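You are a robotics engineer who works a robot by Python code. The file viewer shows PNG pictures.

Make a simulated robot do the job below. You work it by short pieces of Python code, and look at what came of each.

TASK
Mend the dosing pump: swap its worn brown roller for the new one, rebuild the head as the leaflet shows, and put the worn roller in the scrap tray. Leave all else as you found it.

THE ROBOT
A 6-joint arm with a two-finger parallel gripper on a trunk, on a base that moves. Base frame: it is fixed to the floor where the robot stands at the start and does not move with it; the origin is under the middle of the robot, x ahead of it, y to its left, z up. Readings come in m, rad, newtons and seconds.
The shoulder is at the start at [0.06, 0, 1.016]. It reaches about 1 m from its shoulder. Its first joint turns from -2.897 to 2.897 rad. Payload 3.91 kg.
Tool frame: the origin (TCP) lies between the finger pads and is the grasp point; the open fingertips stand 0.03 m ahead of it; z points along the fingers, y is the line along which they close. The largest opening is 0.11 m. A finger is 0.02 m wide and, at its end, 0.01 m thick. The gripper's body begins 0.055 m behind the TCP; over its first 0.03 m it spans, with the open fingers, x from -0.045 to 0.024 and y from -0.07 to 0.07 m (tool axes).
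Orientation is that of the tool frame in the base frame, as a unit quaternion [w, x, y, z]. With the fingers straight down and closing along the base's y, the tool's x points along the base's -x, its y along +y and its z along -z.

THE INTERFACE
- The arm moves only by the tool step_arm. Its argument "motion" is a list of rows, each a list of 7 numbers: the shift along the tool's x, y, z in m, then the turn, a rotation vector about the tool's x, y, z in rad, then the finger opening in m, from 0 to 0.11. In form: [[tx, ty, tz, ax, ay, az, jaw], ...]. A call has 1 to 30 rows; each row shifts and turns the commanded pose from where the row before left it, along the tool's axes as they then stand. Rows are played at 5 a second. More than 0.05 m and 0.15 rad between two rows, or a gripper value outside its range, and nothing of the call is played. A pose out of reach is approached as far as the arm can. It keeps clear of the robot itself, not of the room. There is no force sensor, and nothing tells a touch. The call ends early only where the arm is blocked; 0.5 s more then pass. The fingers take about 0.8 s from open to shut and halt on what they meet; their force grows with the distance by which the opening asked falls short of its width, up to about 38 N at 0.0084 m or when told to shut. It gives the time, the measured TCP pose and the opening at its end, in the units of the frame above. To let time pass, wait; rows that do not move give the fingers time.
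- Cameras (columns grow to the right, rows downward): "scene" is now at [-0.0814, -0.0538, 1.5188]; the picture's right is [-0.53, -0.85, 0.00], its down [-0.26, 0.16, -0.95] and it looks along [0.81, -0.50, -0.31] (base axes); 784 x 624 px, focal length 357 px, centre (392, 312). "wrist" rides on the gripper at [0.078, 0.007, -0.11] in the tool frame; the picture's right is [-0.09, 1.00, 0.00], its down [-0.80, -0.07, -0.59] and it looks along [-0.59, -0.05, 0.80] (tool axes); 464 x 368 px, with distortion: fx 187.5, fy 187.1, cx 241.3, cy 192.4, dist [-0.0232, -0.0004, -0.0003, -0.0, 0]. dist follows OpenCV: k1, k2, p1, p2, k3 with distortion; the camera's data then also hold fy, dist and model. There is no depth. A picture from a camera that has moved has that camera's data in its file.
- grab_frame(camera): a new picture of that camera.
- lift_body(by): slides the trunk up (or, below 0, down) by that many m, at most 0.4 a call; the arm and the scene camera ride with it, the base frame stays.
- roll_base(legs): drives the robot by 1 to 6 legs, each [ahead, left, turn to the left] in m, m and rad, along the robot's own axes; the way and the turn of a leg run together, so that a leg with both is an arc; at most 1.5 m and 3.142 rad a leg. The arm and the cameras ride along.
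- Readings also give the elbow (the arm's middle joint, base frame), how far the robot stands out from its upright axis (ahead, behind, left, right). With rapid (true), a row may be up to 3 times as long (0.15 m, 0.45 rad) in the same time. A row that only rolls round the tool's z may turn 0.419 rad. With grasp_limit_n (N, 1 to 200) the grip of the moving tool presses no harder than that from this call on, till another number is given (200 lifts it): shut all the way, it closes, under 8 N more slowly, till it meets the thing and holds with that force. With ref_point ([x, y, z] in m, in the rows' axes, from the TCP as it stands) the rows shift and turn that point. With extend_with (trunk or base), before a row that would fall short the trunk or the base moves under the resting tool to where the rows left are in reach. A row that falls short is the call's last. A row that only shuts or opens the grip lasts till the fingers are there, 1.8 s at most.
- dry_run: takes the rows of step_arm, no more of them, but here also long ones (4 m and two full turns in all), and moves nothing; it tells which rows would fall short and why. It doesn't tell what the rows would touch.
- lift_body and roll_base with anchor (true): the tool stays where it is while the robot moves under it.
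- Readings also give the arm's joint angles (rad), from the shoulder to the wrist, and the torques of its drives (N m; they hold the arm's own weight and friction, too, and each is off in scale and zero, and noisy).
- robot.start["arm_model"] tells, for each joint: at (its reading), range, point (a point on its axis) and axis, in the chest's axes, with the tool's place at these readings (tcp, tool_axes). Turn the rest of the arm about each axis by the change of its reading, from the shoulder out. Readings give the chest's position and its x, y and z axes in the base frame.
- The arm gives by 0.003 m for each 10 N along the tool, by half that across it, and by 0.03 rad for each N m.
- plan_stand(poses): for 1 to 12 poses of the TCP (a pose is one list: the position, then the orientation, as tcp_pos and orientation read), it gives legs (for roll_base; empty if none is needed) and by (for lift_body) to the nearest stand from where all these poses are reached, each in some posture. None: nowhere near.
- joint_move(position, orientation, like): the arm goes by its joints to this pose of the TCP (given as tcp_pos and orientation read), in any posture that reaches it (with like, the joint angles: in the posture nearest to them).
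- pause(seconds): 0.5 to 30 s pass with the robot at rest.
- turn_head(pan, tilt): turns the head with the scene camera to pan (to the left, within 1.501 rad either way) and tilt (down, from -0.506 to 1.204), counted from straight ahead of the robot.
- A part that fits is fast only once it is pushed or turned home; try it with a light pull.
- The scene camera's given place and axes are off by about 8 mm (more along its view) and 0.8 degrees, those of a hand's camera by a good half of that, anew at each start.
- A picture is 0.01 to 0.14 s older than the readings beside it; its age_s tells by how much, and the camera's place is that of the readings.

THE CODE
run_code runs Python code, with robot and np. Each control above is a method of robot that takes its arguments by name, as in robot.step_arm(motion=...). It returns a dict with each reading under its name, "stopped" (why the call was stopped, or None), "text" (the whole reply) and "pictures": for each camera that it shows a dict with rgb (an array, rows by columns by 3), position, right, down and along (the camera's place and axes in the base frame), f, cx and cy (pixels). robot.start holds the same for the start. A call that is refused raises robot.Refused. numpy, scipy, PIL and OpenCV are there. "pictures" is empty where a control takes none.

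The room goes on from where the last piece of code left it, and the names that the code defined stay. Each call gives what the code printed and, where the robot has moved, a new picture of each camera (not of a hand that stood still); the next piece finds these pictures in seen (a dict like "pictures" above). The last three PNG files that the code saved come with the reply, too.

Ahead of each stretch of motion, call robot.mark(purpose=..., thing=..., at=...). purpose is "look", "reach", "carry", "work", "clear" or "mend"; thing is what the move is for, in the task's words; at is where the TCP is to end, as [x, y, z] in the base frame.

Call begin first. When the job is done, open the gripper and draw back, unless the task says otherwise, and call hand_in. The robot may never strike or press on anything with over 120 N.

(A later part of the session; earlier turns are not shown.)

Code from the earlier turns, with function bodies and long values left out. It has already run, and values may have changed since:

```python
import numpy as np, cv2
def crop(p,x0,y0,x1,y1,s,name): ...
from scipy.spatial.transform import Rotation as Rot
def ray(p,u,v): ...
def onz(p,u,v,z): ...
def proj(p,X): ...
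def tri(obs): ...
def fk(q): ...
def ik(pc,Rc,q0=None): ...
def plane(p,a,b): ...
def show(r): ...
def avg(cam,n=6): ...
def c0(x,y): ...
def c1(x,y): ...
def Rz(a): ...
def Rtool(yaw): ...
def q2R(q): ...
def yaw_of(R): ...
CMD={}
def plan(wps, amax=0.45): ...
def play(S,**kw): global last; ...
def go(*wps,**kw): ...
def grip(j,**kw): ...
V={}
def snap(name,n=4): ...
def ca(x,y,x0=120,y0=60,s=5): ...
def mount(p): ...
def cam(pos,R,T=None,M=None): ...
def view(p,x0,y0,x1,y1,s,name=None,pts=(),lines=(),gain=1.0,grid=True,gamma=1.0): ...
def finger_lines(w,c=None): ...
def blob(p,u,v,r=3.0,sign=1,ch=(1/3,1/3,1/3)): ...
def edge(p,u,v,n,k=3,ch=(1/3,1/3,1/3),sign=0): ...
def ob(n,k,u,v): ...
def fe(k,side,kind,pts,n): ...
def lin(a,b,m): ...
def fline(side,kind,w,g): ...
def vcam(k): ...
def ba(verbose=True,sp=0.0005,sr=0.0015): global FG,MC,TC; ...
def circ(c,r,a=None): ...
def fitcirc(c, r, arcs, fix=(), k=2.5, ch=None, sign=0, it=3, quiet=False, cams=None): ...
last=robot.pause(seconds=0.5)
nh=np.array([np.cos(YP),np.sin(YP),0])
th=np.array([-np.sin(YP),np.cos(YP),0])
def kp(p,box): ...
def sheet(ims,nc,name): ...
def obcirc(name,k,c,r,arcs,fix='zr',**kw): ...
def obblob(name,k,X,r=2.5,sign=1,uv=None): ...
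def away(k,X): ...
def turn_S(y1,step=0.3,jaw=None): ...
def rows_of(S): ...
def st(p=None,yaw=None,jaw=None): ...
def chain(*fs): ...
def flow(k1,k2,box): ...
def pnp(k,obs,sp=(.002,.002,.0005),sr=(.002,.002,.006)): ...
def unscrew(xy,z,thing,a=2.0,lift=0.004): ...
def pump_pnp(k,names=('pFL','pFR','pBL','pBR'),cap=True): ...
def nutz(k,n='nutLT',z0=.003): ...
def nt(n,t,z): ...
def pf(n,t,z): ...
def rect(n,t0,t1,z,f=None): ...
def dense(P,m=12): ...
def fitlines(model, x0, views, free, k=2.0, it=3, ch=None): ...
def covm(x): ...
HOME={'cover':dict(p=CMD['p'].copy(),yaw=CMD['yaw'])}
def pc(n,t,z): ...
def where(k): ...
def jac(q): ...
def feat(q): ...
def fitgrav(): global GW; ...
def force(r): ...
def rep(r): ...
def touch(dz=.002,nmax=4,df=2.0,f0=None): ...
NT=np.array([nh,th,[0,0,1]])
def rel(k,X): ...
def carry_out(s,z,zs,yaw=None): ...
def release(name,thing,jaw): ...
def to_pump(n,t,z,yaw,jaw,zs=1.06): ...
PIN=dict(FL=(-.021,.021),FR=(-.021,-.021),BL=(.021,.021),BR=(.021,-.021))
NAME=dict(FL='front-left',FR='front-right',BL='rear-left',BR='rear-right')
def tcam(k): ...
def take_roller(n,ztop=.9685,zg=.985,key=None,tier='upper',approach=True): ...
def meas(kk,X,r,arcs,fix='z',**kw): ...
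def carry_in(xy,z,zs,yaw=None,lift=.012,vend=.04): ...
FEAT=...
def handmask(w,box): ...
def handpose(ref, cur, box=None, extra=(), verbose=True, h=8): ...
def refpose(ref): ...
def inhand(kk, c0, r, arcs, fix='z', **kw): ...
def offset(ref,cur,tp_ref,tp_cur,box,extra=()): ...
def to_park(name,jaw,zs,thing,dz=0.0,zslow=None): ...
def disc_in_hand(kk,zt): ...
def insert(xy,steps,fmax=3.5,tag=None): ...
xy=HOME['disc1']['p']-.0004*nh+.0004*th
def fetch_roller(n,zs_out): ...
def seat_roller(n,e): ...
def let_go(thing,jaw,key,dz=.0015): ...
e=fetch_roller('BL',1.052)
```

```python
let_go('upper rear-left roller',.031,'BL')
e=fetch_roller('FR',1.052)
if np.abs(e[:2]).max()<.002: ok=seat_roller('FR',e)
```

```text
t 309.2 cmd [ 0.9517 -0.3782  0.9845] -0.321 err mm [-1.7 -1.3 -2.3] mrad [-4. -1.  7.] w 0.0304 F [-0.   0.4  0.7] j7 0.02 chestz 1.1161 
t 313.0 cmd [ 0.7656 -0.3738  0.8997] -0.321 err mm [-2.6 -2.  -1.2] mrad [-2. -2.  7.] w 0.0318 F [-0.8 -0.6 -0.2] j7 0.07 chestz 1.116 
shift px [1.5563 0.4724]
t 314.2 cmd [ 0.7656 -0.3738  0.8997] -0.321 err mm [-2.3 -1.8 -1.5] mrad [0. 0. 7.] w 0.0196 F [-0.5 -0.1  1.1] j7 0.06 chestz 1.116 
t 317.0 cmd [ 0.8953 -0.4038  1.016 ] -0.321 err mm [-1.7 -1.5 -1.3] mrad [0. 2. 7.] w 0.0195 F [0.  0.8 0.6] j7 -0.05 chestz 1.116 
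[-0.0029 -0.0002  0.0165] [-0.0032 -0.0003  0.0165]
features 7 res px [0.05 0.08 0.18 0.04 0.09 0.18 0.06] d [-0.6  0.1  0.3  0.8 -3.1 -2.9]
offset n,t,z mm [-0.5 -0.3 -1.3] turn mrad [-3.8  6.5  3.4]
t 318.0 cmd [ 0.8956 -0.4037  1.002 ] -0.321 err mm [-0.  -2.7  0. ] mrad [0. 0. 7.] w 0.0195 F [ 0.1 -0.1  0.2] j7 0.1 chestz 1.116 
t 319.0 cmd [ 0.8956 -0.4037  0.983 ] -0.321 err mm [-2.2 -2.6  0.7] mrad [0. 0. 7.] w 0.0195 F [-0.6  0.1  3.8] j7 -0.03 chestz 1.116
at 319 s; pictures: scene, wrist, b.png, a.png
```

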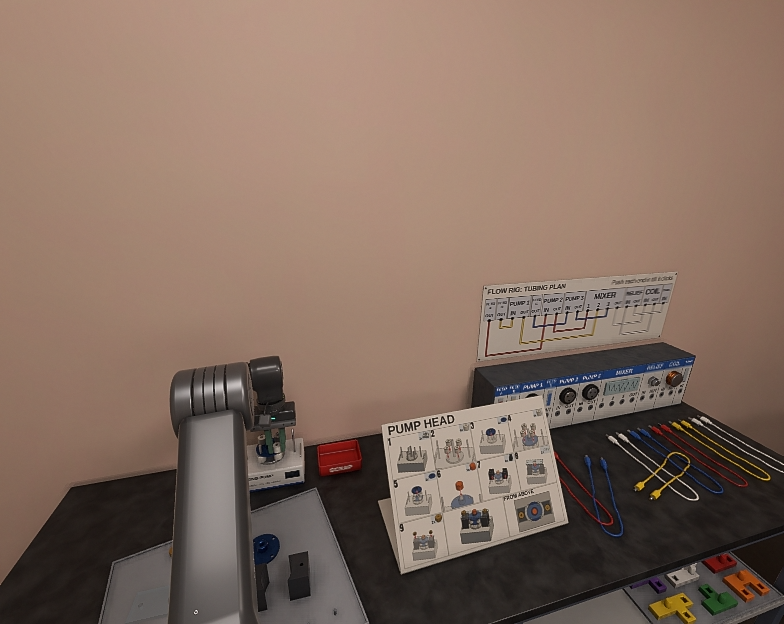

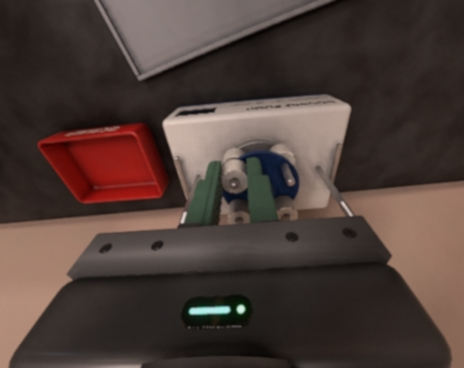

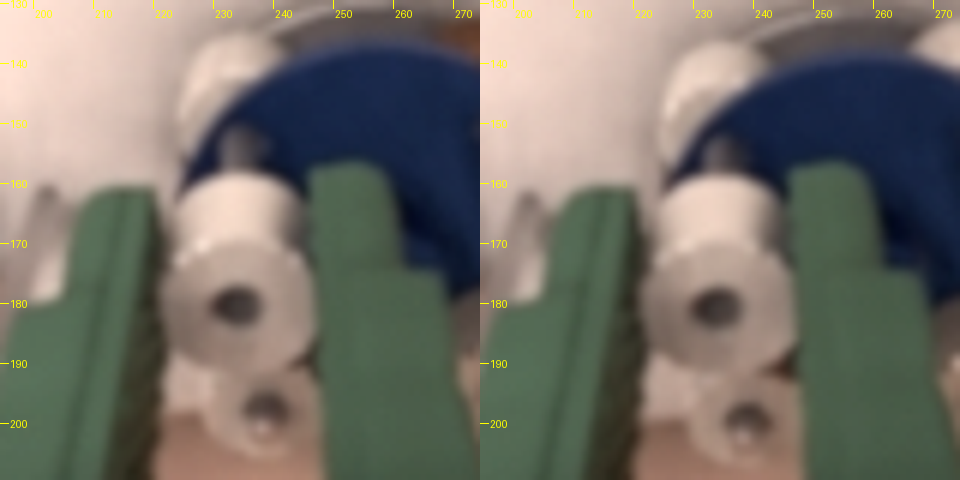

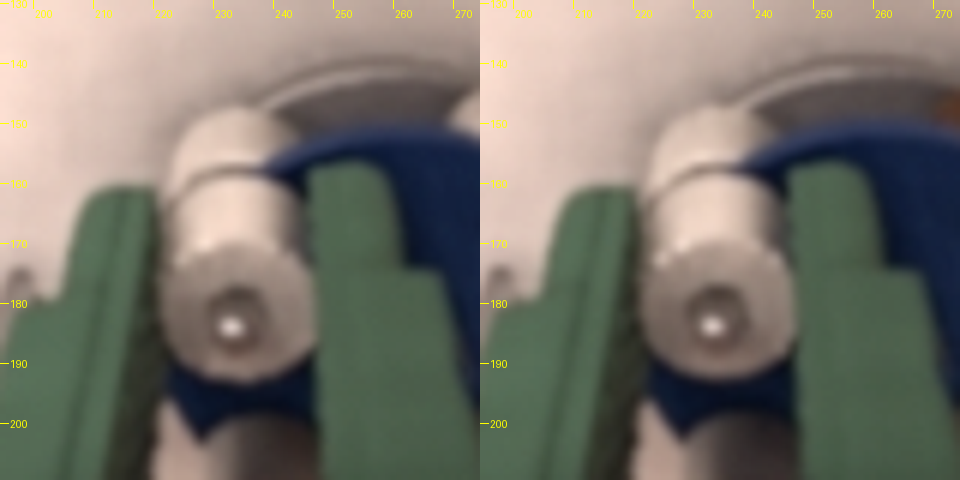

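```python
let_go('upper front-right roller',.031,'FR')
e=fetch_roller('FL',1.035)
if np.abs(e[:2]).max()<.002: ok=seat_roller('FL',e)
```

```text
t 319.7 cmd [ 0.8956 -0.4037  0.9845] -0.321 err mm [ 0.1 -2.5 -2.5] mrad [0. 2. 7.] w 0.0306 F [ 0.1 -0.1  0.5] j7 0.05 chestz 1.1159 
t 323.2 cmd [ 0.7843 -0.2747  0.8995] -0.321 err mm [ 0.7 -1.8 -1.8] mrad [ 2. -2.  3.] w 0.0317 F [ 0.7 -0.4  0.1] j7 0.03 chestz 1.116 
shift px [-0.3015 -0.8772]
t 324.1 cmd [ 0.7843 -0.2747  0.8995] -0.321 err mm [-0.8 -0.8 -1.4] mrad [0. 2. 3.] w 0.0197 F [ 0.5 -0.8  0. ] j7 0.04 chestz 1.116 
t 326.9 cmd [ 0.9082 -0.364   1.016 ] -0.321 err mm [-0.7 -1.8 -1.7] mrad [2. 2. 3.] w 0.0196 F [0.2 1.1 0.2] j7 0.02 chestz 1.116 
[-0.0034 -0.0001  0.0165] [-0.0044 -0.0003  0.0165]
features 6 res px [0.07 0.03 0.03 0.04 0.07 0.05] d [ 1.   0.4 -0.  -0.1  1.1 -0.1]
offset n,t,z mm [ 1.6  0.4 -0.4] turn mrad [-5.1  4.3 -0.1]
t 328.1 cmd [ 0.9072 -0.3639  1.002 ] -0.321 err mm [-1.8 -2.1 -2.5] mrad [ 2. -2.  5.] w 0.0196 F [ 2.6  1.3 -0. ] j7 0.06 chestz 1.1158 
t 329.2 cmd [ 0.9072 -0.3639  0.983 ] -0.321 err mm [-0.4 -1.2  0.9] mrad [ 1. -4.  5.] w 0.0196 F [1.3 3.  4.6] j7 0.02 chestz 1.1159
at 329 s; pictures: scene, wrist, b.png, a.png
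```

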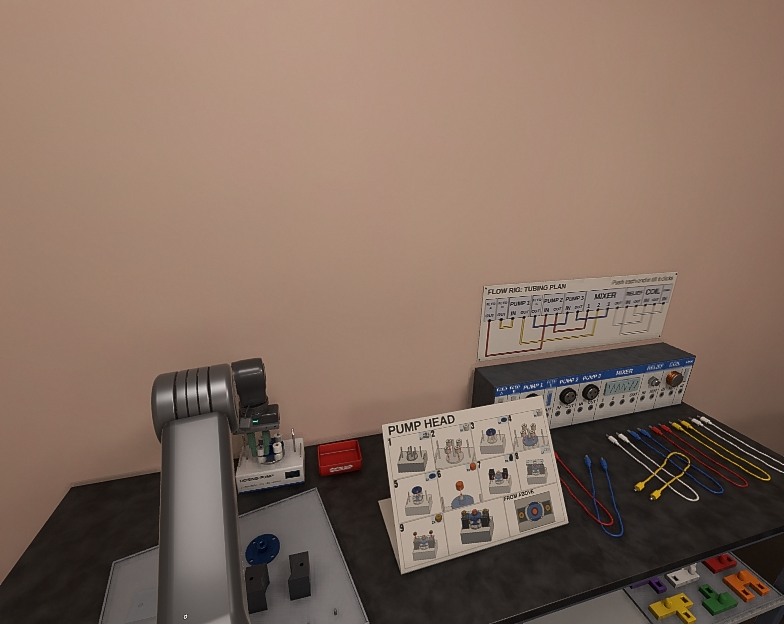

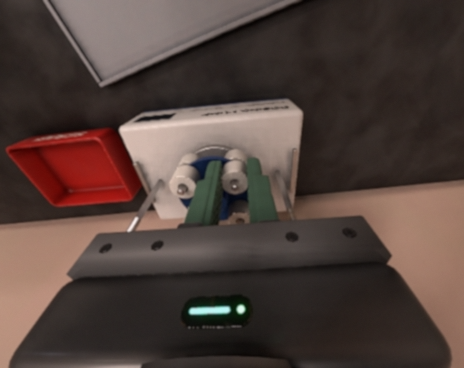

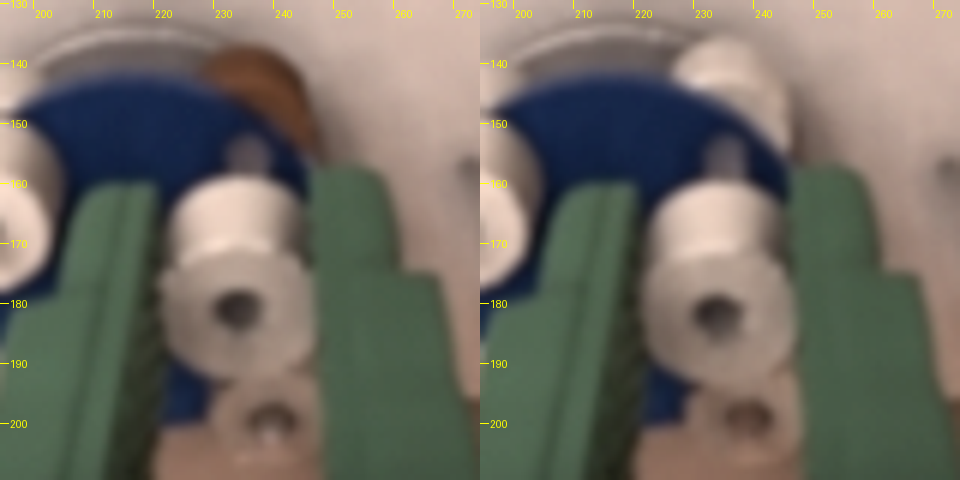

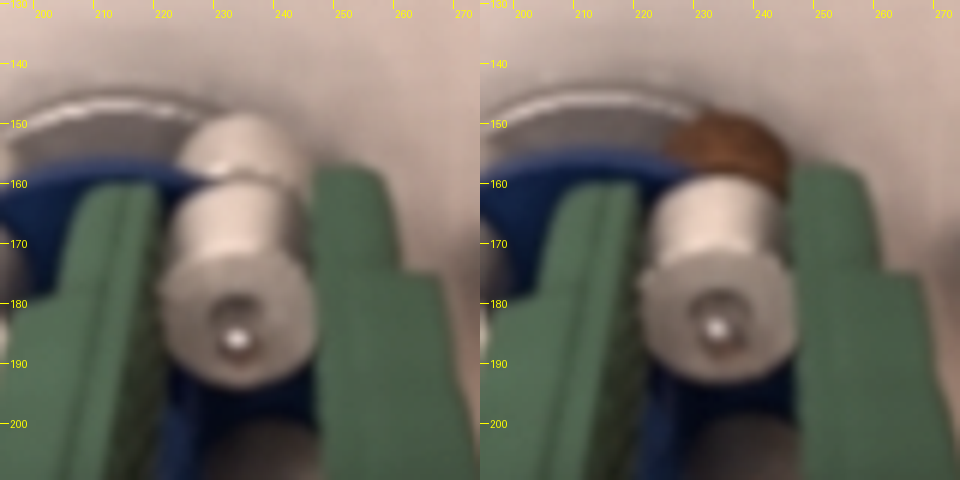

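```python
let_go('upper front-left roller',.031,'FL')
to_park('disc2',.035,1.04,'top blue disc',dz=.0);snap('re_disc2')
f=flow('park_disc2','re_disc2',(198,138,214,154));print(f,flow('park_disc2','re_disc2',(250,133,266,149)));assert np.abs(f).max()<3
grip(0.0,grasp_limit_n=30);snap('held_disc2');assert .018<last['width']<.023
robot.mark(purpose='carry',thing='top blue disc',at=HOME['disc2']['p'].tolist())
carry_in(HOME['disc2']['p'],1.045,1.06)
snap('over_disc2')
a=disc_in_hand('i5',.0327);b=disc_in_hand('held_disc2',.0327);disc_in_hand('i4',.0327);disc_in_hand('over_disc2',.0327)
e=offset('i4','over_disc2',a+[0,0,.006],b+[0,0,.006],(190,120,280,205))
sheet([view(V[k],180,105,290,205,5,gain=1.3,gamma=.75) for k in('i4','over_disc2')],3,'a.png')
```

```text
t 330.1 cmd [ 0.9072 -0.3639  0.9845] -0.321 err mm [-1.6 -1.8 -2.7] mrad [ 2. -2.  3.] w 0.0306 F [-0.2  0.2  0.8] j7 0.04 chestz 1.1157 
t 334.0 cmd [ 0.702  -0.3109  0.9035] -0.321 err mm [-0.9 -3.3 -1.6] mrad [ 2. -2.  5.] w 0.0346 F [-0.3 -1.8  0.2] j7 0.07 chestz 1.1154 
[-0.5946  0.1208] [-0.2301  0.1326]
t 335.1 cmd [ 0.702  -0.3109  0.9035] -0.321 err mm [-1.2 -3.3 -1.2] mrad [ 2. -2.  5.] w 0.0199 F [-0.  -0.6 -0.7] j7 -0.04 chestz 1.1154 
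t 338.5 cmd [ 0.9237 -0.3911  1.045 ] -0.321 err mm [-1.2 -3.6 -1.1] mrad [ 2. -2.  3.] w 0.0199 F [ 0.1 -0.3 -0.4] j7 0.1 chestz 1.1154 
i5 centre [0.0003 0.0002 0.0327] r 0.0358 holes [ 0.0216 -0.0221  0.0337] [0.0199 0.0213 0.0337] angle -0.0409
held_disc2 centre [-0.0009  0.      0.0327] r 0.0362 holes [ 0.02   -0.0222  0.0337] [0.0189 0.0214 0.0337] angle -0.0267
i4 centre [-0.0004  0.0001  0.0327] r 0.0355 holes [ 0.0199 -0.0208  0.0337] [0.02   0.0208 0.0337] angle 0.0035
over_disc2 centre [-0.0013 -0.0002  0.0327] r 0.0359 holes [ 0.0203 -0.0223  0.0337] [0.0202 0.0215 0.0337] angle -0.0018
features 7 res px [0.27 0.02 0.3  0.31 0.36 0.46 0.1 ] d [ 0.3 -1.5  0.7 -1.5 -0.5 -1.7]
offset n,t,z mm [ 1.9 -1.7  1.2] turn mrad [-1.6  1.   0.3]
at 338 s; pictures: scene, wrist, a.png
```

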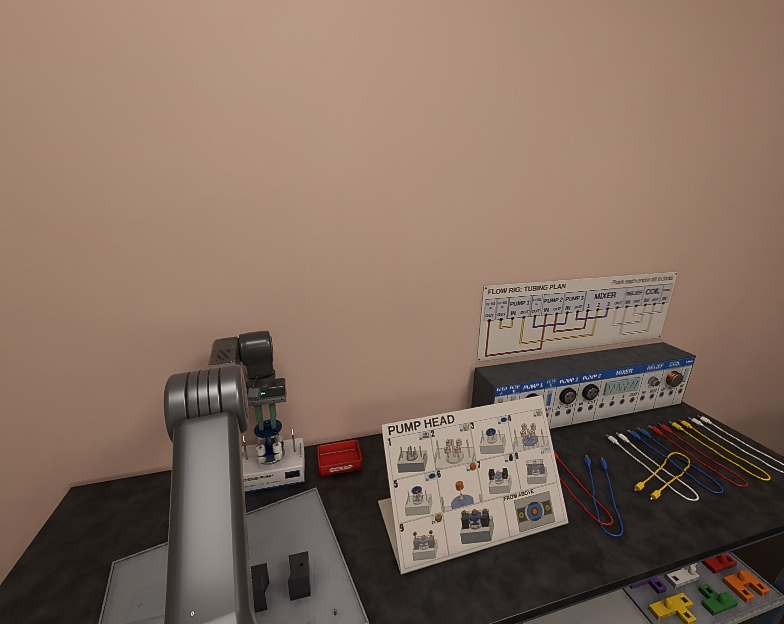

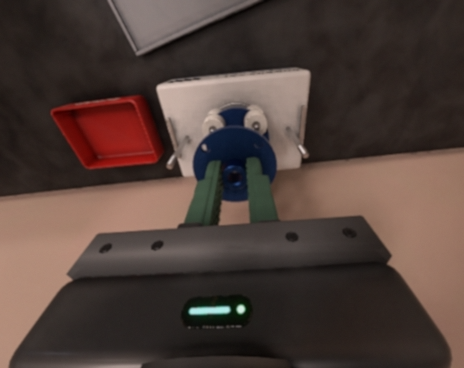

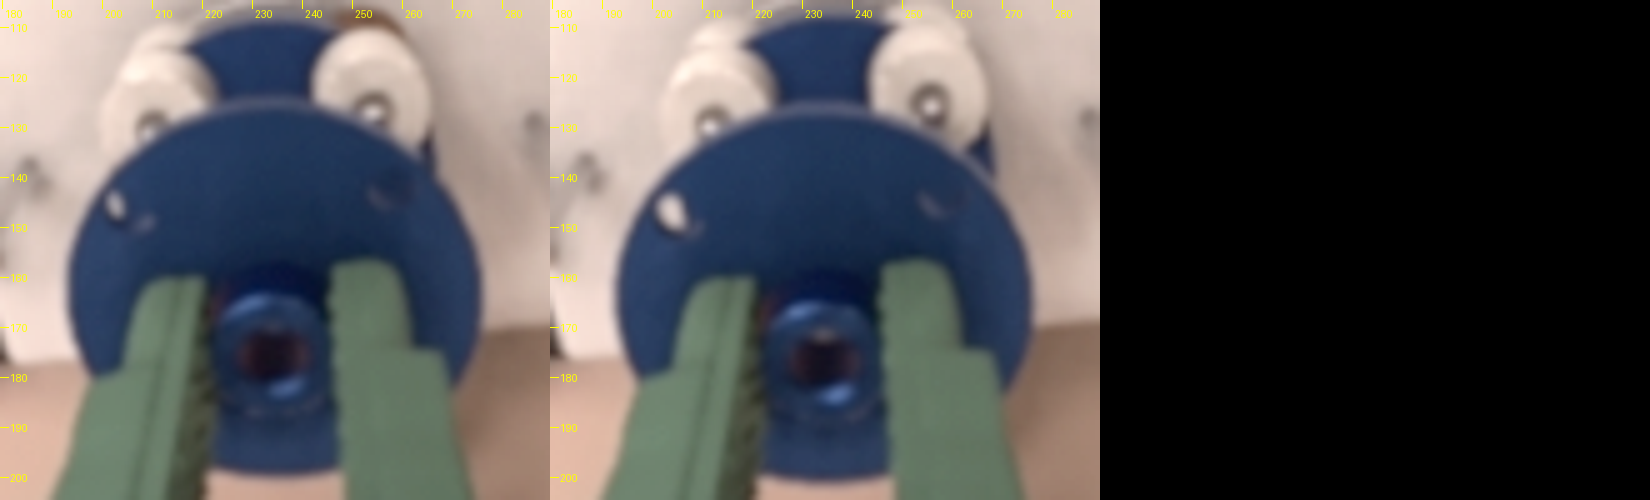

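```python
xy=HOME['disc2']['p']-.0004*nh+.0010*th
go(dict(p=[*xy[:2],1.040],v=.02))
ok=insert(xy,[(1.029,.02),(1.0045,.025)],tag='in_disc2')
ks=[k for k in V if k.startswith('in_disc2')]
sheet([view(V[k],180,105,290,205,5,gain=1.3,gamma=.75) for k in(ks[0],ks[-1],'i2')],3,'a.png')
```

```text
t 339.2 cmd [ 0.9236 -0.39    1.04  ] -0.321 err mm [-1.1 -3.8 -0.5] mrad [ 2. -2.  5.] w 0.0199 F [-0.   0.4  0.1] j7 -0.01 chestz 1.1154 
t 340.1 cmd [ 0.9236 -0.39    1.029 ] -0.321 err mm [-1.3 -2.  -2.3] mrad [ 2. -0.  3.] w 0.0199 F [-0.1 -0.9 -0.7] j7 0.09 chestz 1.1154 
t 341.5 cmd [ 0.9236 -0.39    1.0045] -0.321 err mm [-1.3 -1.9  1.3] mrad [ 2. -2.  3.] w 0.0199 F [-1.5 -2.5  4.7] j7 -0.01 chestz 1.1155
at 342 s; pictures: scene, wrist, a.png
```

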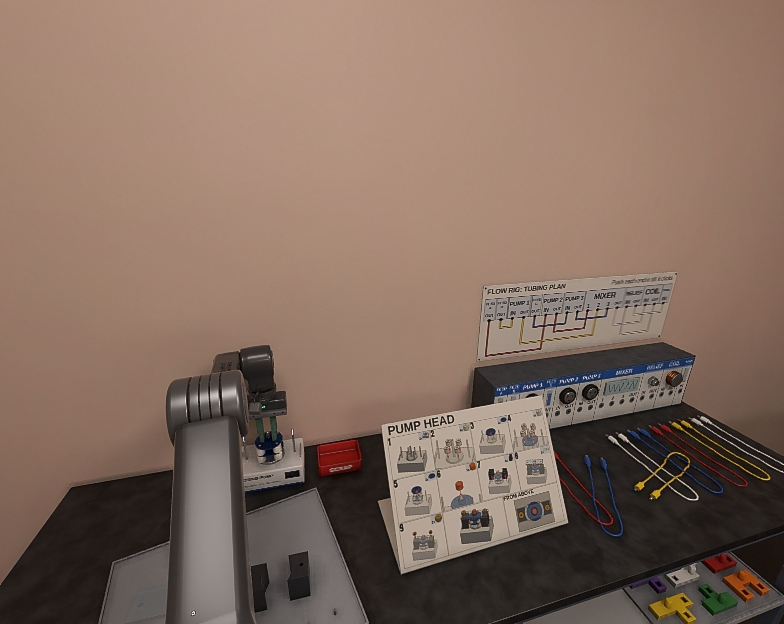

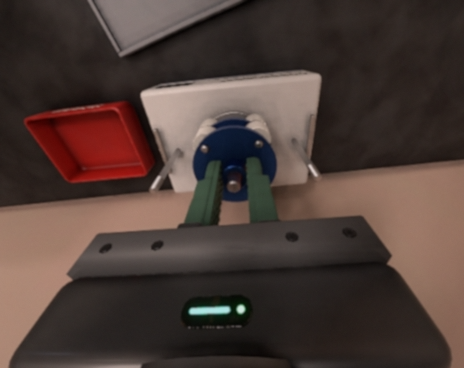

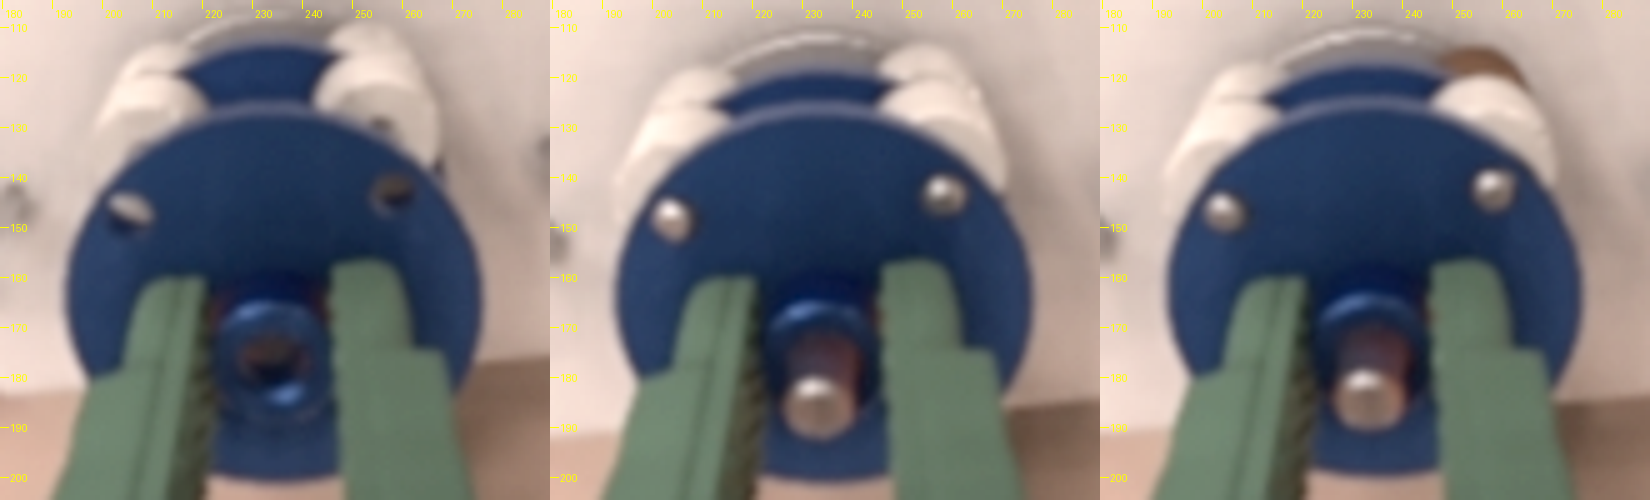

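```python
let_go('top blue disc',.034,'disc2',dz=.0028)
to_park('cap',.038,1.05,'orange cap',dz=.0015);snap('re_cap')
f=flow('park_cap','re_cap',(222,156,247,190));print(f);assert np.abs(f).max()<3
grip(0.0,grasp_limit_n=35);snap('held_cap');assert .020<last['width']<.025
robot.mark(purpose='carry',thing='orange cap',at=HOME['cap']['p'].tolist())
carry_in(HOME['cap']['p'],1.042,1.058)
snap('over_cap')
for k in('h2','h4','held_cap','over_cap'): print(k,inhand(k,[0,0,.016],.0117,[(-50,50)],fix='zr'),inhand(k,[0,0,.032],.0117,[(140,220)],fix='zr'))
a=inhand('h4',[0,0,.032],.0117,[(140,220)],fix='zr')[0];b=inhand('over_cap',[0,0,.032],.0117,[(140,220)],fix='zr')[0]
e=offset('h4','over_cap',a,b,(216,152,252,194),extra=[pc(*PIN[n],.9755) for n in('FL','FR')])
sheet([view(V[k],185,105,285,200,6,gain=1.3,gamma=.75) for k in('h4','over_cap')],3,'a.png')
```

```text
t 342.4 cmd [ 0.9236 -0.39    1.0073] -0.321 err mm [-0.1 -1.8 -1. ] mrad [ 4. -3.  5.] w 0.0335 F [0.1 0.3 0.1] j7 0.11 chestz 1.1153 
t 346.1 cmd [ 0.7253 -0.2396  0.8977] -0.321 err mm [-2.5 -2.  -1.3] mrad [-0. -2.  5.] w 0.0377 F [-0.  -1.  -0.4] j7 0.05 chestz 1.1148 
[2.1987 0.9594]
t 346.9 cmd [ 0.7253 -0.2396  0.8977] -0.321 err mm [-1.9 -1.  -1. ] mrad [-0. -2.  5.] w 0.0226 F [-0.2 -0.6  2.3] j7 0.03 chestz 1.1148 
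t 350.2 cmd [ 0.9238 -0.3911  1.042 ] -0.321 err mm [-1.1 -3.1 -0.9] mrad [ 2. -0.  5.] w 0.0226 F [ 0.1 -0.7 -0.5] j7 0.04 chestz 1.1147 
h2 (array([-0.0032, -0.0013,  0.016 ]), np.float64(0.0117)) (array([-0.0017, -0.0001,  0.032 ]), np.float64(0.0117))
h4 (array([-0.0013,  0.    ,  0.016 ]), np.float64(0.0117)) (array([-0.0018, -0.0001,  0.032 ]), np.float64(0.0117))
held_cap (array([-0.0015,  0.0007,  0.016 ]), np.float64(0.0117)) (array([-0.0027, -0.0003,  0.032 ]), np.float64(0.0117))
over_cap (array([-0.0013, -0.0001,  0.016 ]), np.float64(0.0117)) (array([-0.002 , -0.0004,  0.032 ]), np.float64(0.0117))
features 11 res px [0.05 0.05 0.04 0.29 0.19 0.2  0.12 0.14 0.16 0.12 0.21] d [-0.4 -1.5  0.3  0.9 -1.5 -0.8]
offset n,t,z mm [ 0.2 -1.8 -0.4] turn mrad [1.  0.9 1.5]
at 350 s; pictures: scene, wrist, a.png
```

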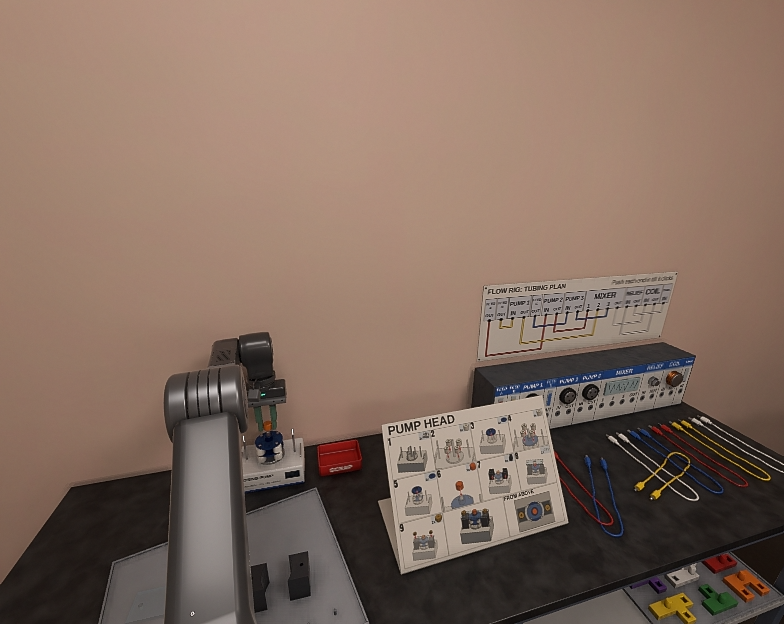

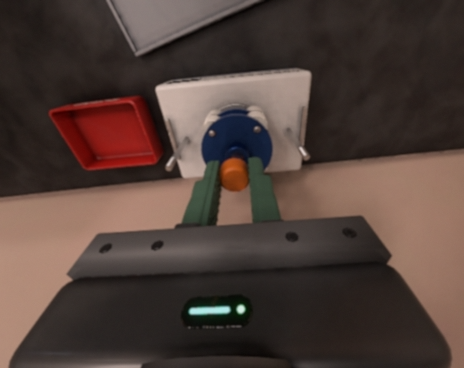

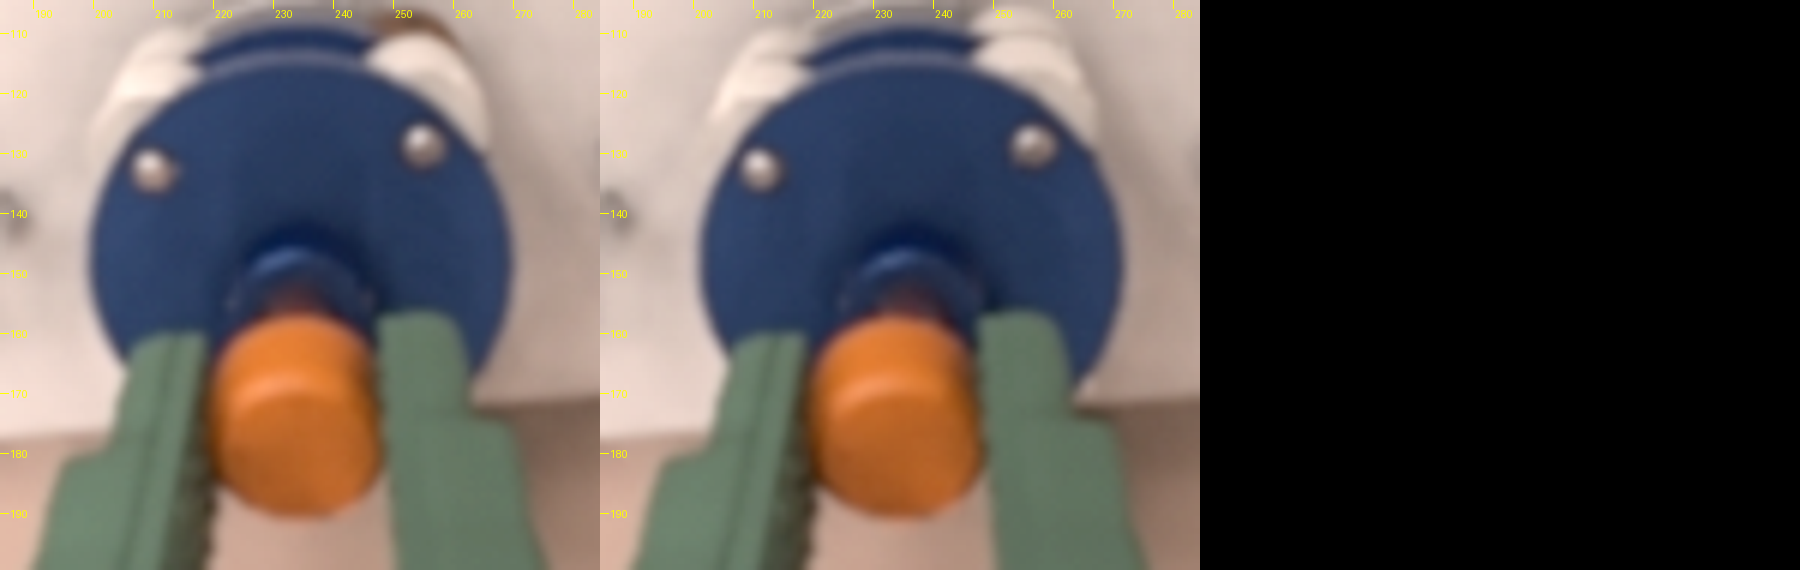

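```python
xy=HOME['cap']['p']+.0008*th-.0001*nh
ok=insert(xy,[(1.026,.018),(1.018,.015)],tag='in_cap')
ks=[k for k in V if k.startswith('in_cap')]
e=offset('h2',ks[-1],np.zeros(3),np.zeros(3),(216,152,252,194),extra=[pc(*PIN[n],.9755) for n in('FL','FR')]);print(flow('h2',ks[-1],(222,158,247,190)))
sheet([view(V[k],185,105,285,200,6,gain=1.3,gamma=.75) for k in(ks[0],ks[-1],'h2')],3,'a.png')
```

```text
t 351.5 cmd [ 0.9239 -0.3903  1.026 ] -0.321 err mm [-0.7 -3.  -2.4] mrad [2. 2. 5.] w 0.0226 F [-1.   0.6 -0.5] j7 0.02 chestz 1.1146 
t 352.4 cmd [ 0.9239 -0.3903  1.018 ] -0.321 err mm [-0.7 -1.8  1.5] mrad [ 5. -5.  3.] w 0.0226 F [-1.9  0.1  6.4] j7 0.1 chestz 1.1146 
features 11 res px [0.08 0.07 0.05 0.19 0.03 0.31 0.1  0.11 0.16 0.06 0.13] d [ 0.  -0.7  0.9  0.8  1.3  1.8]
offset n,t,z mm [ 0.1  0.1 -0.7] turn mrad [4.6 0.2 2.1]
[-0.0543  0.2667]
at 352 s; pictures: scene, wrist, a.png
```

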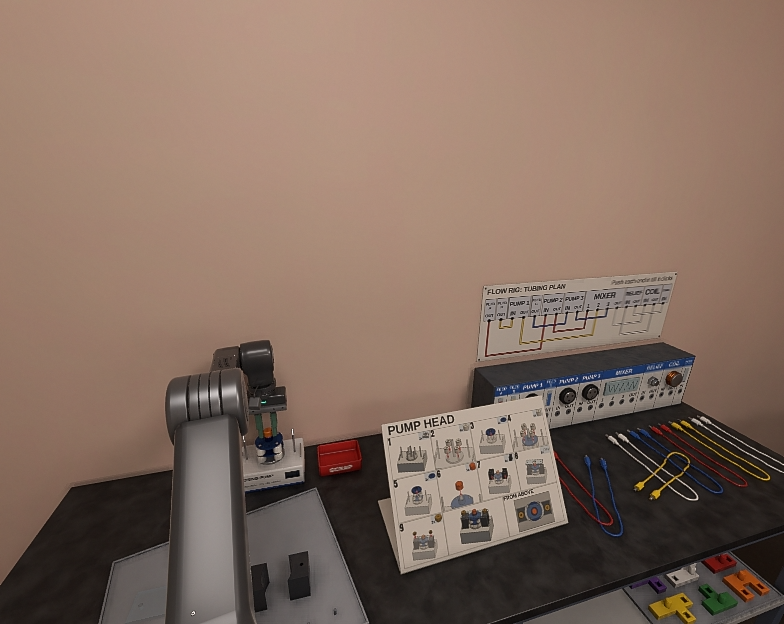

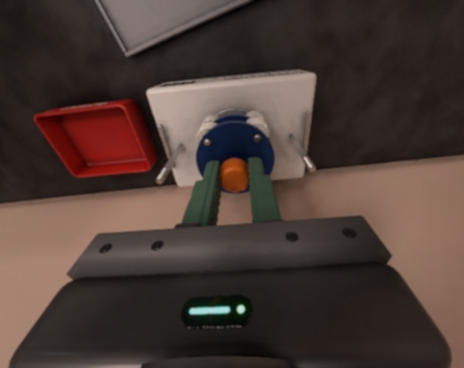

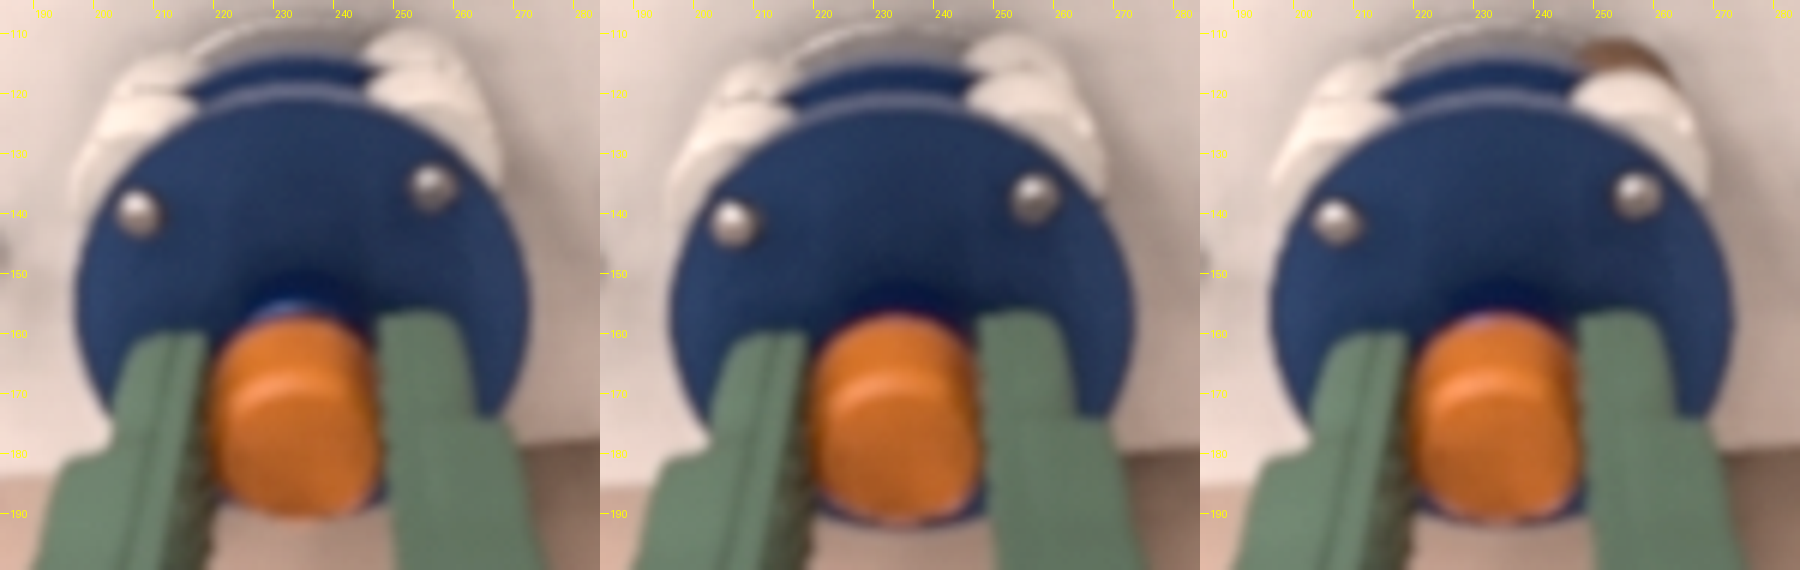

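```python
robot.mark(purpose='work',thing='orange cap',at=[*xy[:2],1.014])
go(dict(p=[*xy[:2],1.0135],v=.015));snap('press_cap')
ex=[pc(*PIN[n],.9755) for n in('FL','FR')]
print('cap',flow('h2','press_cap',(222,158,247,190)),'pins',flow('h2','press_cap',(249,129,265,145)),flow('h2','press_cap',(199,134,215,150)))
go(dict(p=[*xy[:2],1.0228],v=.015));last=robot.pause(seconds=.5);rep(last);snap('pull_cap')
print('cap',flow('h2','pull_cap',(222,158,247,190)),'pins',flow('h2','pull_cap',(249,129,265,145)),flow('h2','pull_cap',(199,134,215,150)))
sheet([view(V[k],185,105,285,200,6,gain=1.3,gamma=.75) for k in('press_cap','pull_cap','h2')],3,'a.png')
```

```text
t 353.0 cmd [ 0.9239 -0.3903  1.0135] -0.321 err mm [-0.7 -1.8  6. ] mrad [ 1. -6.  5.] w 0.0226 F [-2.3 -0.2 10.8] j7 0.03 chestz 1.1156 
cap [-0.0523  0.3085] pins [-0.2436  0.1559] [-0.3726  0.2835]
t 354.1 cmd [ 0.9239 -0.3903  1.0228] -0.321 err mm [-0.1 -0.9 -2.3] mrad [ 6. -1.  5.] w 0.0226 F [-1.4  0.3  0.1] j7 0.03 chestz 1.114 
t 354.6 cmd [ 0.9239 -0.3903  1.0228] -0.321 err mm [-0.1 -0.9 -2.3] mrad [6. 1. 3.] w 0.0226 F [-1.6  1.1  0.2] j7 0.02 chestz 1.1141 
cap [-0.0877  0.207 ] pins [-0.6193  0.233 ] [-0.3308  0.4888]
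at 355 s; pictures: scene, wrist, a.png
```

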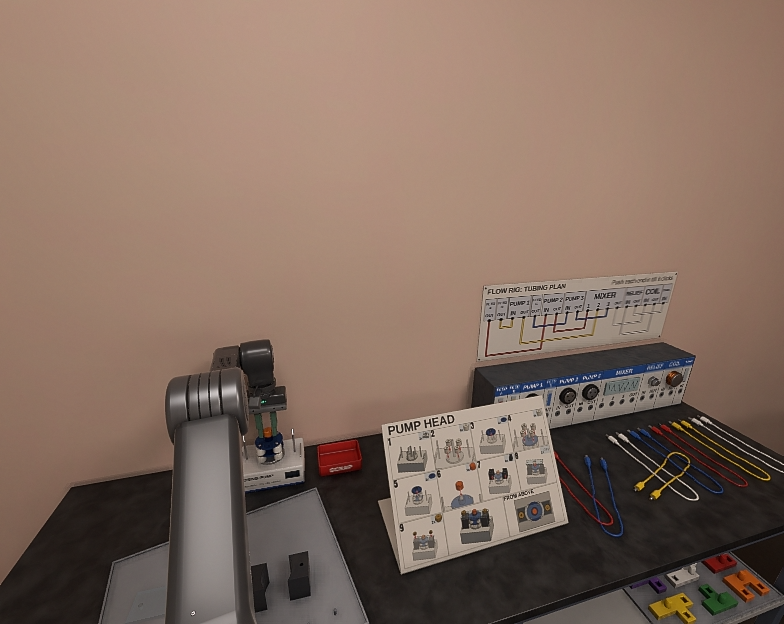

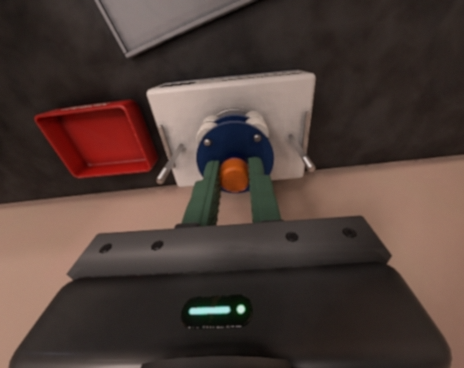

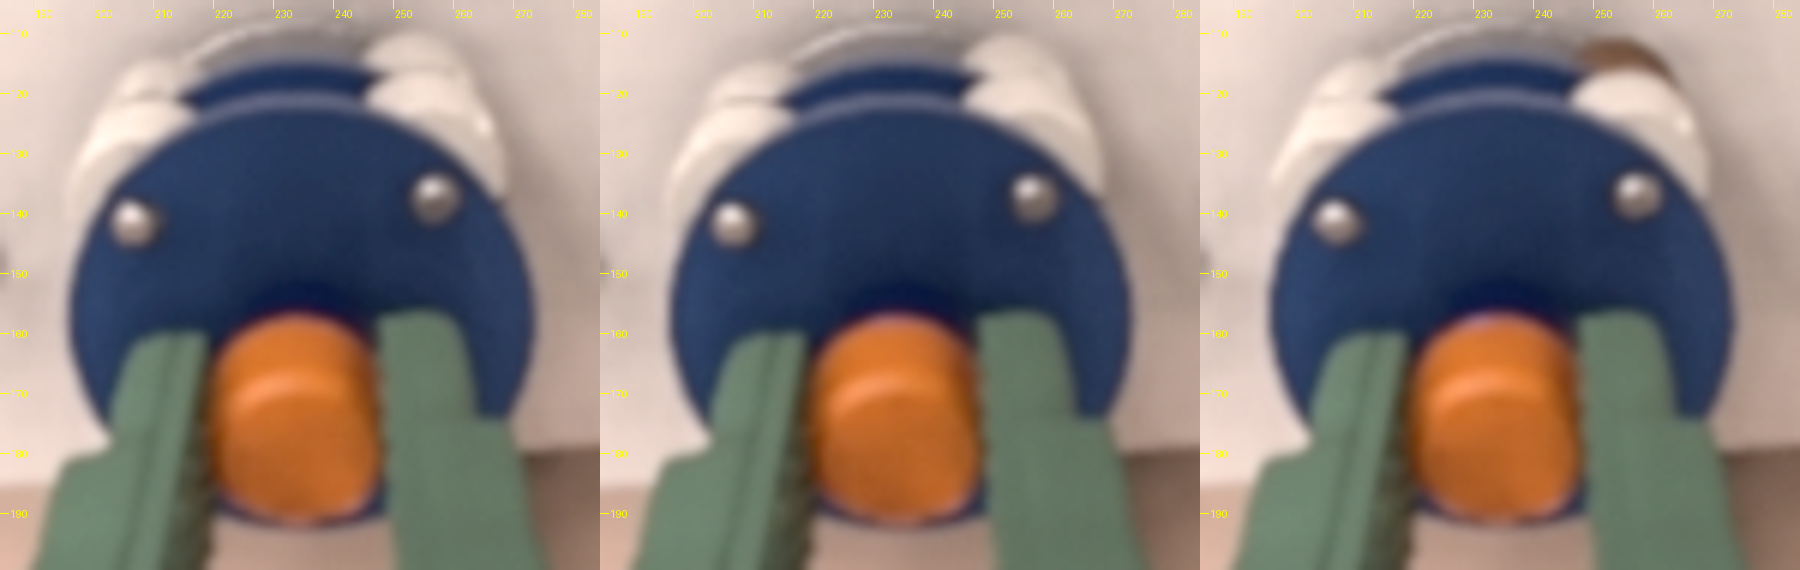

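```python
go(dict(p=[*xy[:2],1.0253],v=.012));snap('pull_cap2')
print('cap',flow('h2','pull_cap2',(222,158,247,190)),'pins',flow('h2','pull_cap2',(249,129,265,145)),flow('h2','pull_cap2',(199,134,215,150)))
```

```text
t 355.1 cmd [ 0.9239 -0.3903  1.0253] -0.321 err mm [-0.  -0.9 -4.8] mrad [6. 1. 5.] w 0.0226 F [-3.1  1.5 -4.2] j7 0.01 chestz 1.1141 
cap [-0.0874  0.2638] pins [-0.5765  0.2867] [-0.3048  0.4961]
at 355 s; pictures: scene, wrist
```

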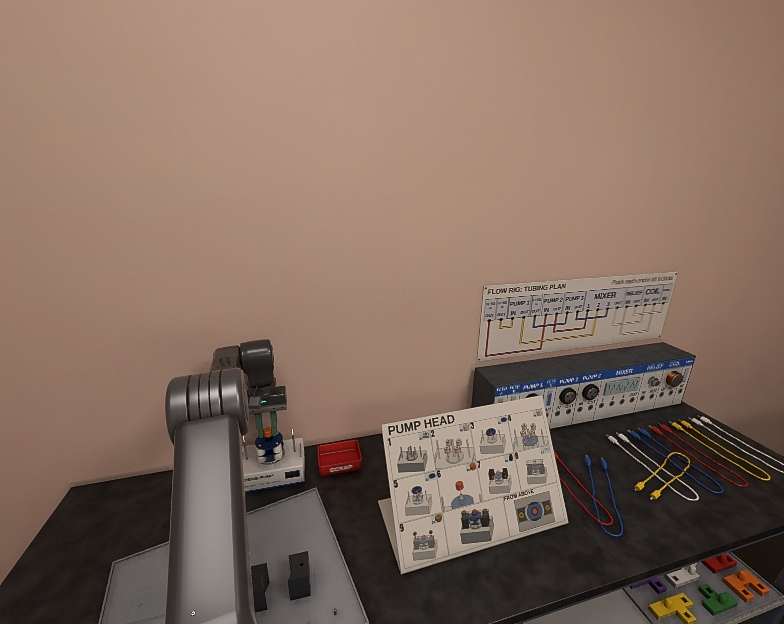

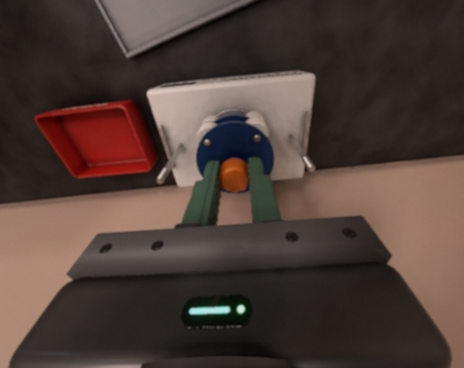

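```python
let_go('orange cap',.038,'cap',dz=-.004)
def fetch_block(n,ref,thing,zs_out):
    to_park(n,.066,zs_out,thing,dz=.0008);snap('re_'+n);f=flow('park_'+n,'re_'+n,(225,172,244,192));print('shift px',f);assert np.abs(f).max()<3.5
    grip(0.0,grasp_limit_n=25);snap('held_'+n);assert .047<last['width']<.053
    robot.mark(purpose='carry',thing=thing,at=HOME[n]['p'].tolist())
    carry_in(HOME[n]['p'],1.075,1.086);snap('over_'+n)
    a=inhand(ref,[0,0,.0115],.0035,[(0,359)],k=3)[0];b=inhand('over_'+n,[0,0,.0115],.0035,[(0,359)],k=3)[0];print('hole',a,b)
    for bx in((200,122,216,146),(251,118,267,142)): print('lower corner',flow(ref,'over_'+n,bx))
    e=offset(ref,'over_'+n,a+[0,0,.057],b+[0,0,.057],(192,120,272,212),h=7)
    sheet([view(V[k],170,60,300,230,5,gain=1.3,gamma=.75) for k in(ref,'over_'+n)],2,'a.png');return e
def offset(ref,cur,tp_ref,tp_cur,box,extra=(),h=8):
    p,R=handpose(ref,cur,box,extra,h=h);p0,R0=refpose(ref);e=(p+R@tp_cur-p0-R0@tp_ref)@NT.T
    print('offset n,t,z mm',np.round(e*1e3,1),'turn mrad',np.round(NT@Rot.from_matrix(R@R0.T).as_rotvec()*1e3,1));return e
FEAT+=[onz(tcam('h0'),136,57,.868),pc(.03,-.127,.895),pc(-.03,-.127,.895)]
e=fetch_block('blkR','g4','right black block',1.058)
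```

```text
t 356.1 cmd [ 0.9239 -0.3903  1.0213] -0.321 err mm [-1.4 -2.6 -0.9] mrad [ 5. -5.  3.] w 0.0376 F [ 0.  -0.2 -0.1] j7 0.08 chestz 1.1153 
t 360.7 cmd [ 0.5852 -0.3621  0.9338] 1.25 err mm [-0.6 -3.1 -2.8] mrad [ 1. -9.  2.] w 0.0658 F [-0.1 -1.7 -1.4] j7 0.1 chestz 1.1156 
shift px [-0.2573  0.3457]
t 361.9 cmd [ 0.5852 -0.3621  0.9338] 1.25 err mm [-0.5 -2.7 -2.3] mrad [ 7. -3.  2.] w 0.0499 F [-0.2 -1.9 -2.7] j7 0.14 chestz 1.1155 
t 365.6 cmd [ 0.904  -0.4498  1.075 ] 1.25 err mm [-0.9 -3.4 -1.5] mrad [ 7. -3.  2.] w 0.0499 F [ 0.2  0.9 -1. ] j7 0.0 chestz 1.1142 
hole [0.0005 0.0002 0.0115] [-0.0005  0.0001  0.0115]
lower corner [-0.2695  0.4698]
lower corner [0.0593 0.297 ]
features 4 res px [0.05 0.03 0.02 0.04] d [ 0.4  0.1  0.4 -0.7  0.3 -0.2]
offset n,t,z mm [0.6 1.6 0.2] turn mrad [ 3.6 -0.7 -0.2]
at 366 s; pictures: scene, wrist, a.png
```

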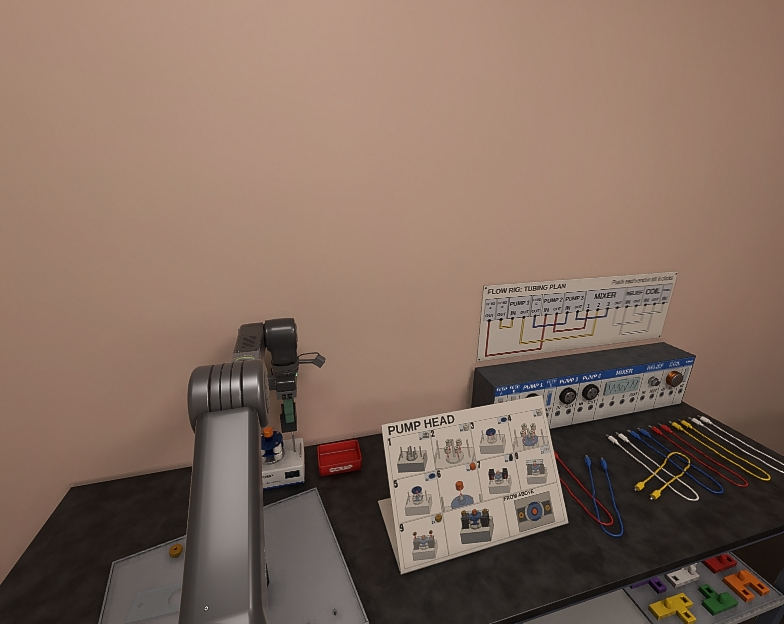

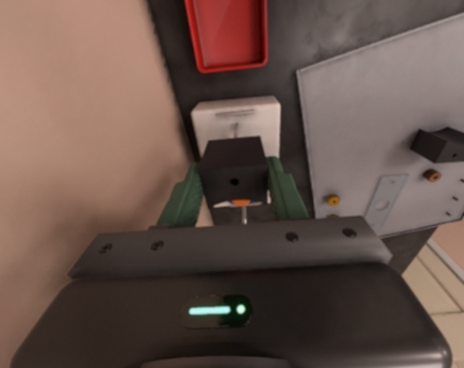

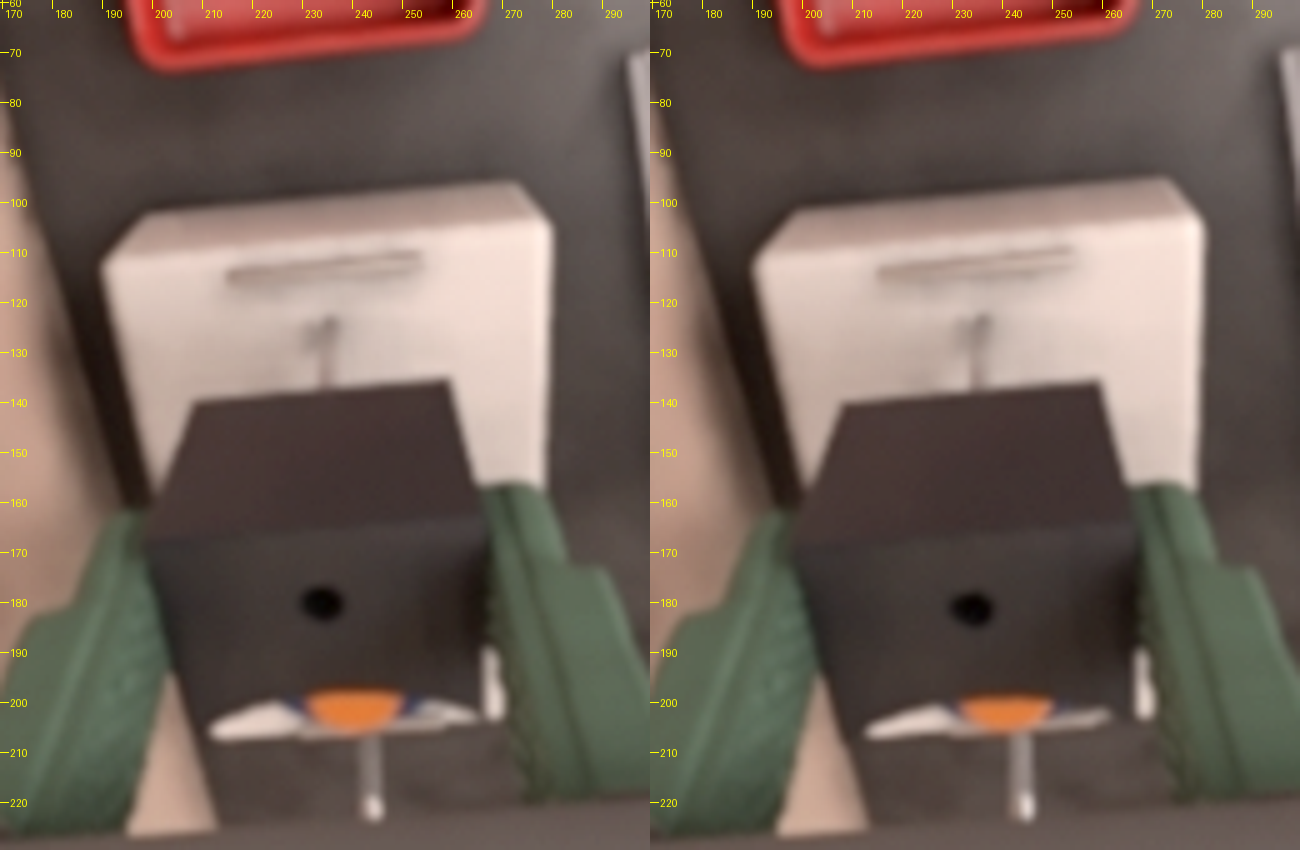

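```python
xy=HOME['blkR']['p']-.0003*th-.0003*nh
ok=insert(xy,[(1.060,.02),(.998,.05),(.987,.02)],tag='in_blkR')
ks=[k for k in V if k.startswith('in_blkR')]
sheet([view(V[k],170,100,300,230,5,gain=1.3,gamma=.75) for k in(ks[-1],'g2')],2,'a.png')
```

```text
t 366.8 cmd [ 0.9036 -0.45    1.06  ] 1.25 err mm [-0.9 -2.  -1.6] mrad [ 8. -4.  2.] w 0.0499 F [ 1.2  1.1 -1.2] j7 0.01 chestz 1.1141 
t 368.5 cmd [ 0.9036 -0.45    0.998 ] 1.25 err mm [-0.3 -2.  -1.3] mrad [ 3. -0.  2.] w 0.0499 F [ 0.2  1.5 -0.8] j7 0.05 chestz 1.1142 
t 369.3 cmd [ 0.9036 -0.45    0.987 ] 1.25 err mm [-0.3 -0.5  1. ] mrad [ 4. -5.  2.] w 0.0499 F [3.3 2.2 2.9] j7 -0.02 chestz 1.1143
at 369 s; pictures: scene, wrist, a.png
```

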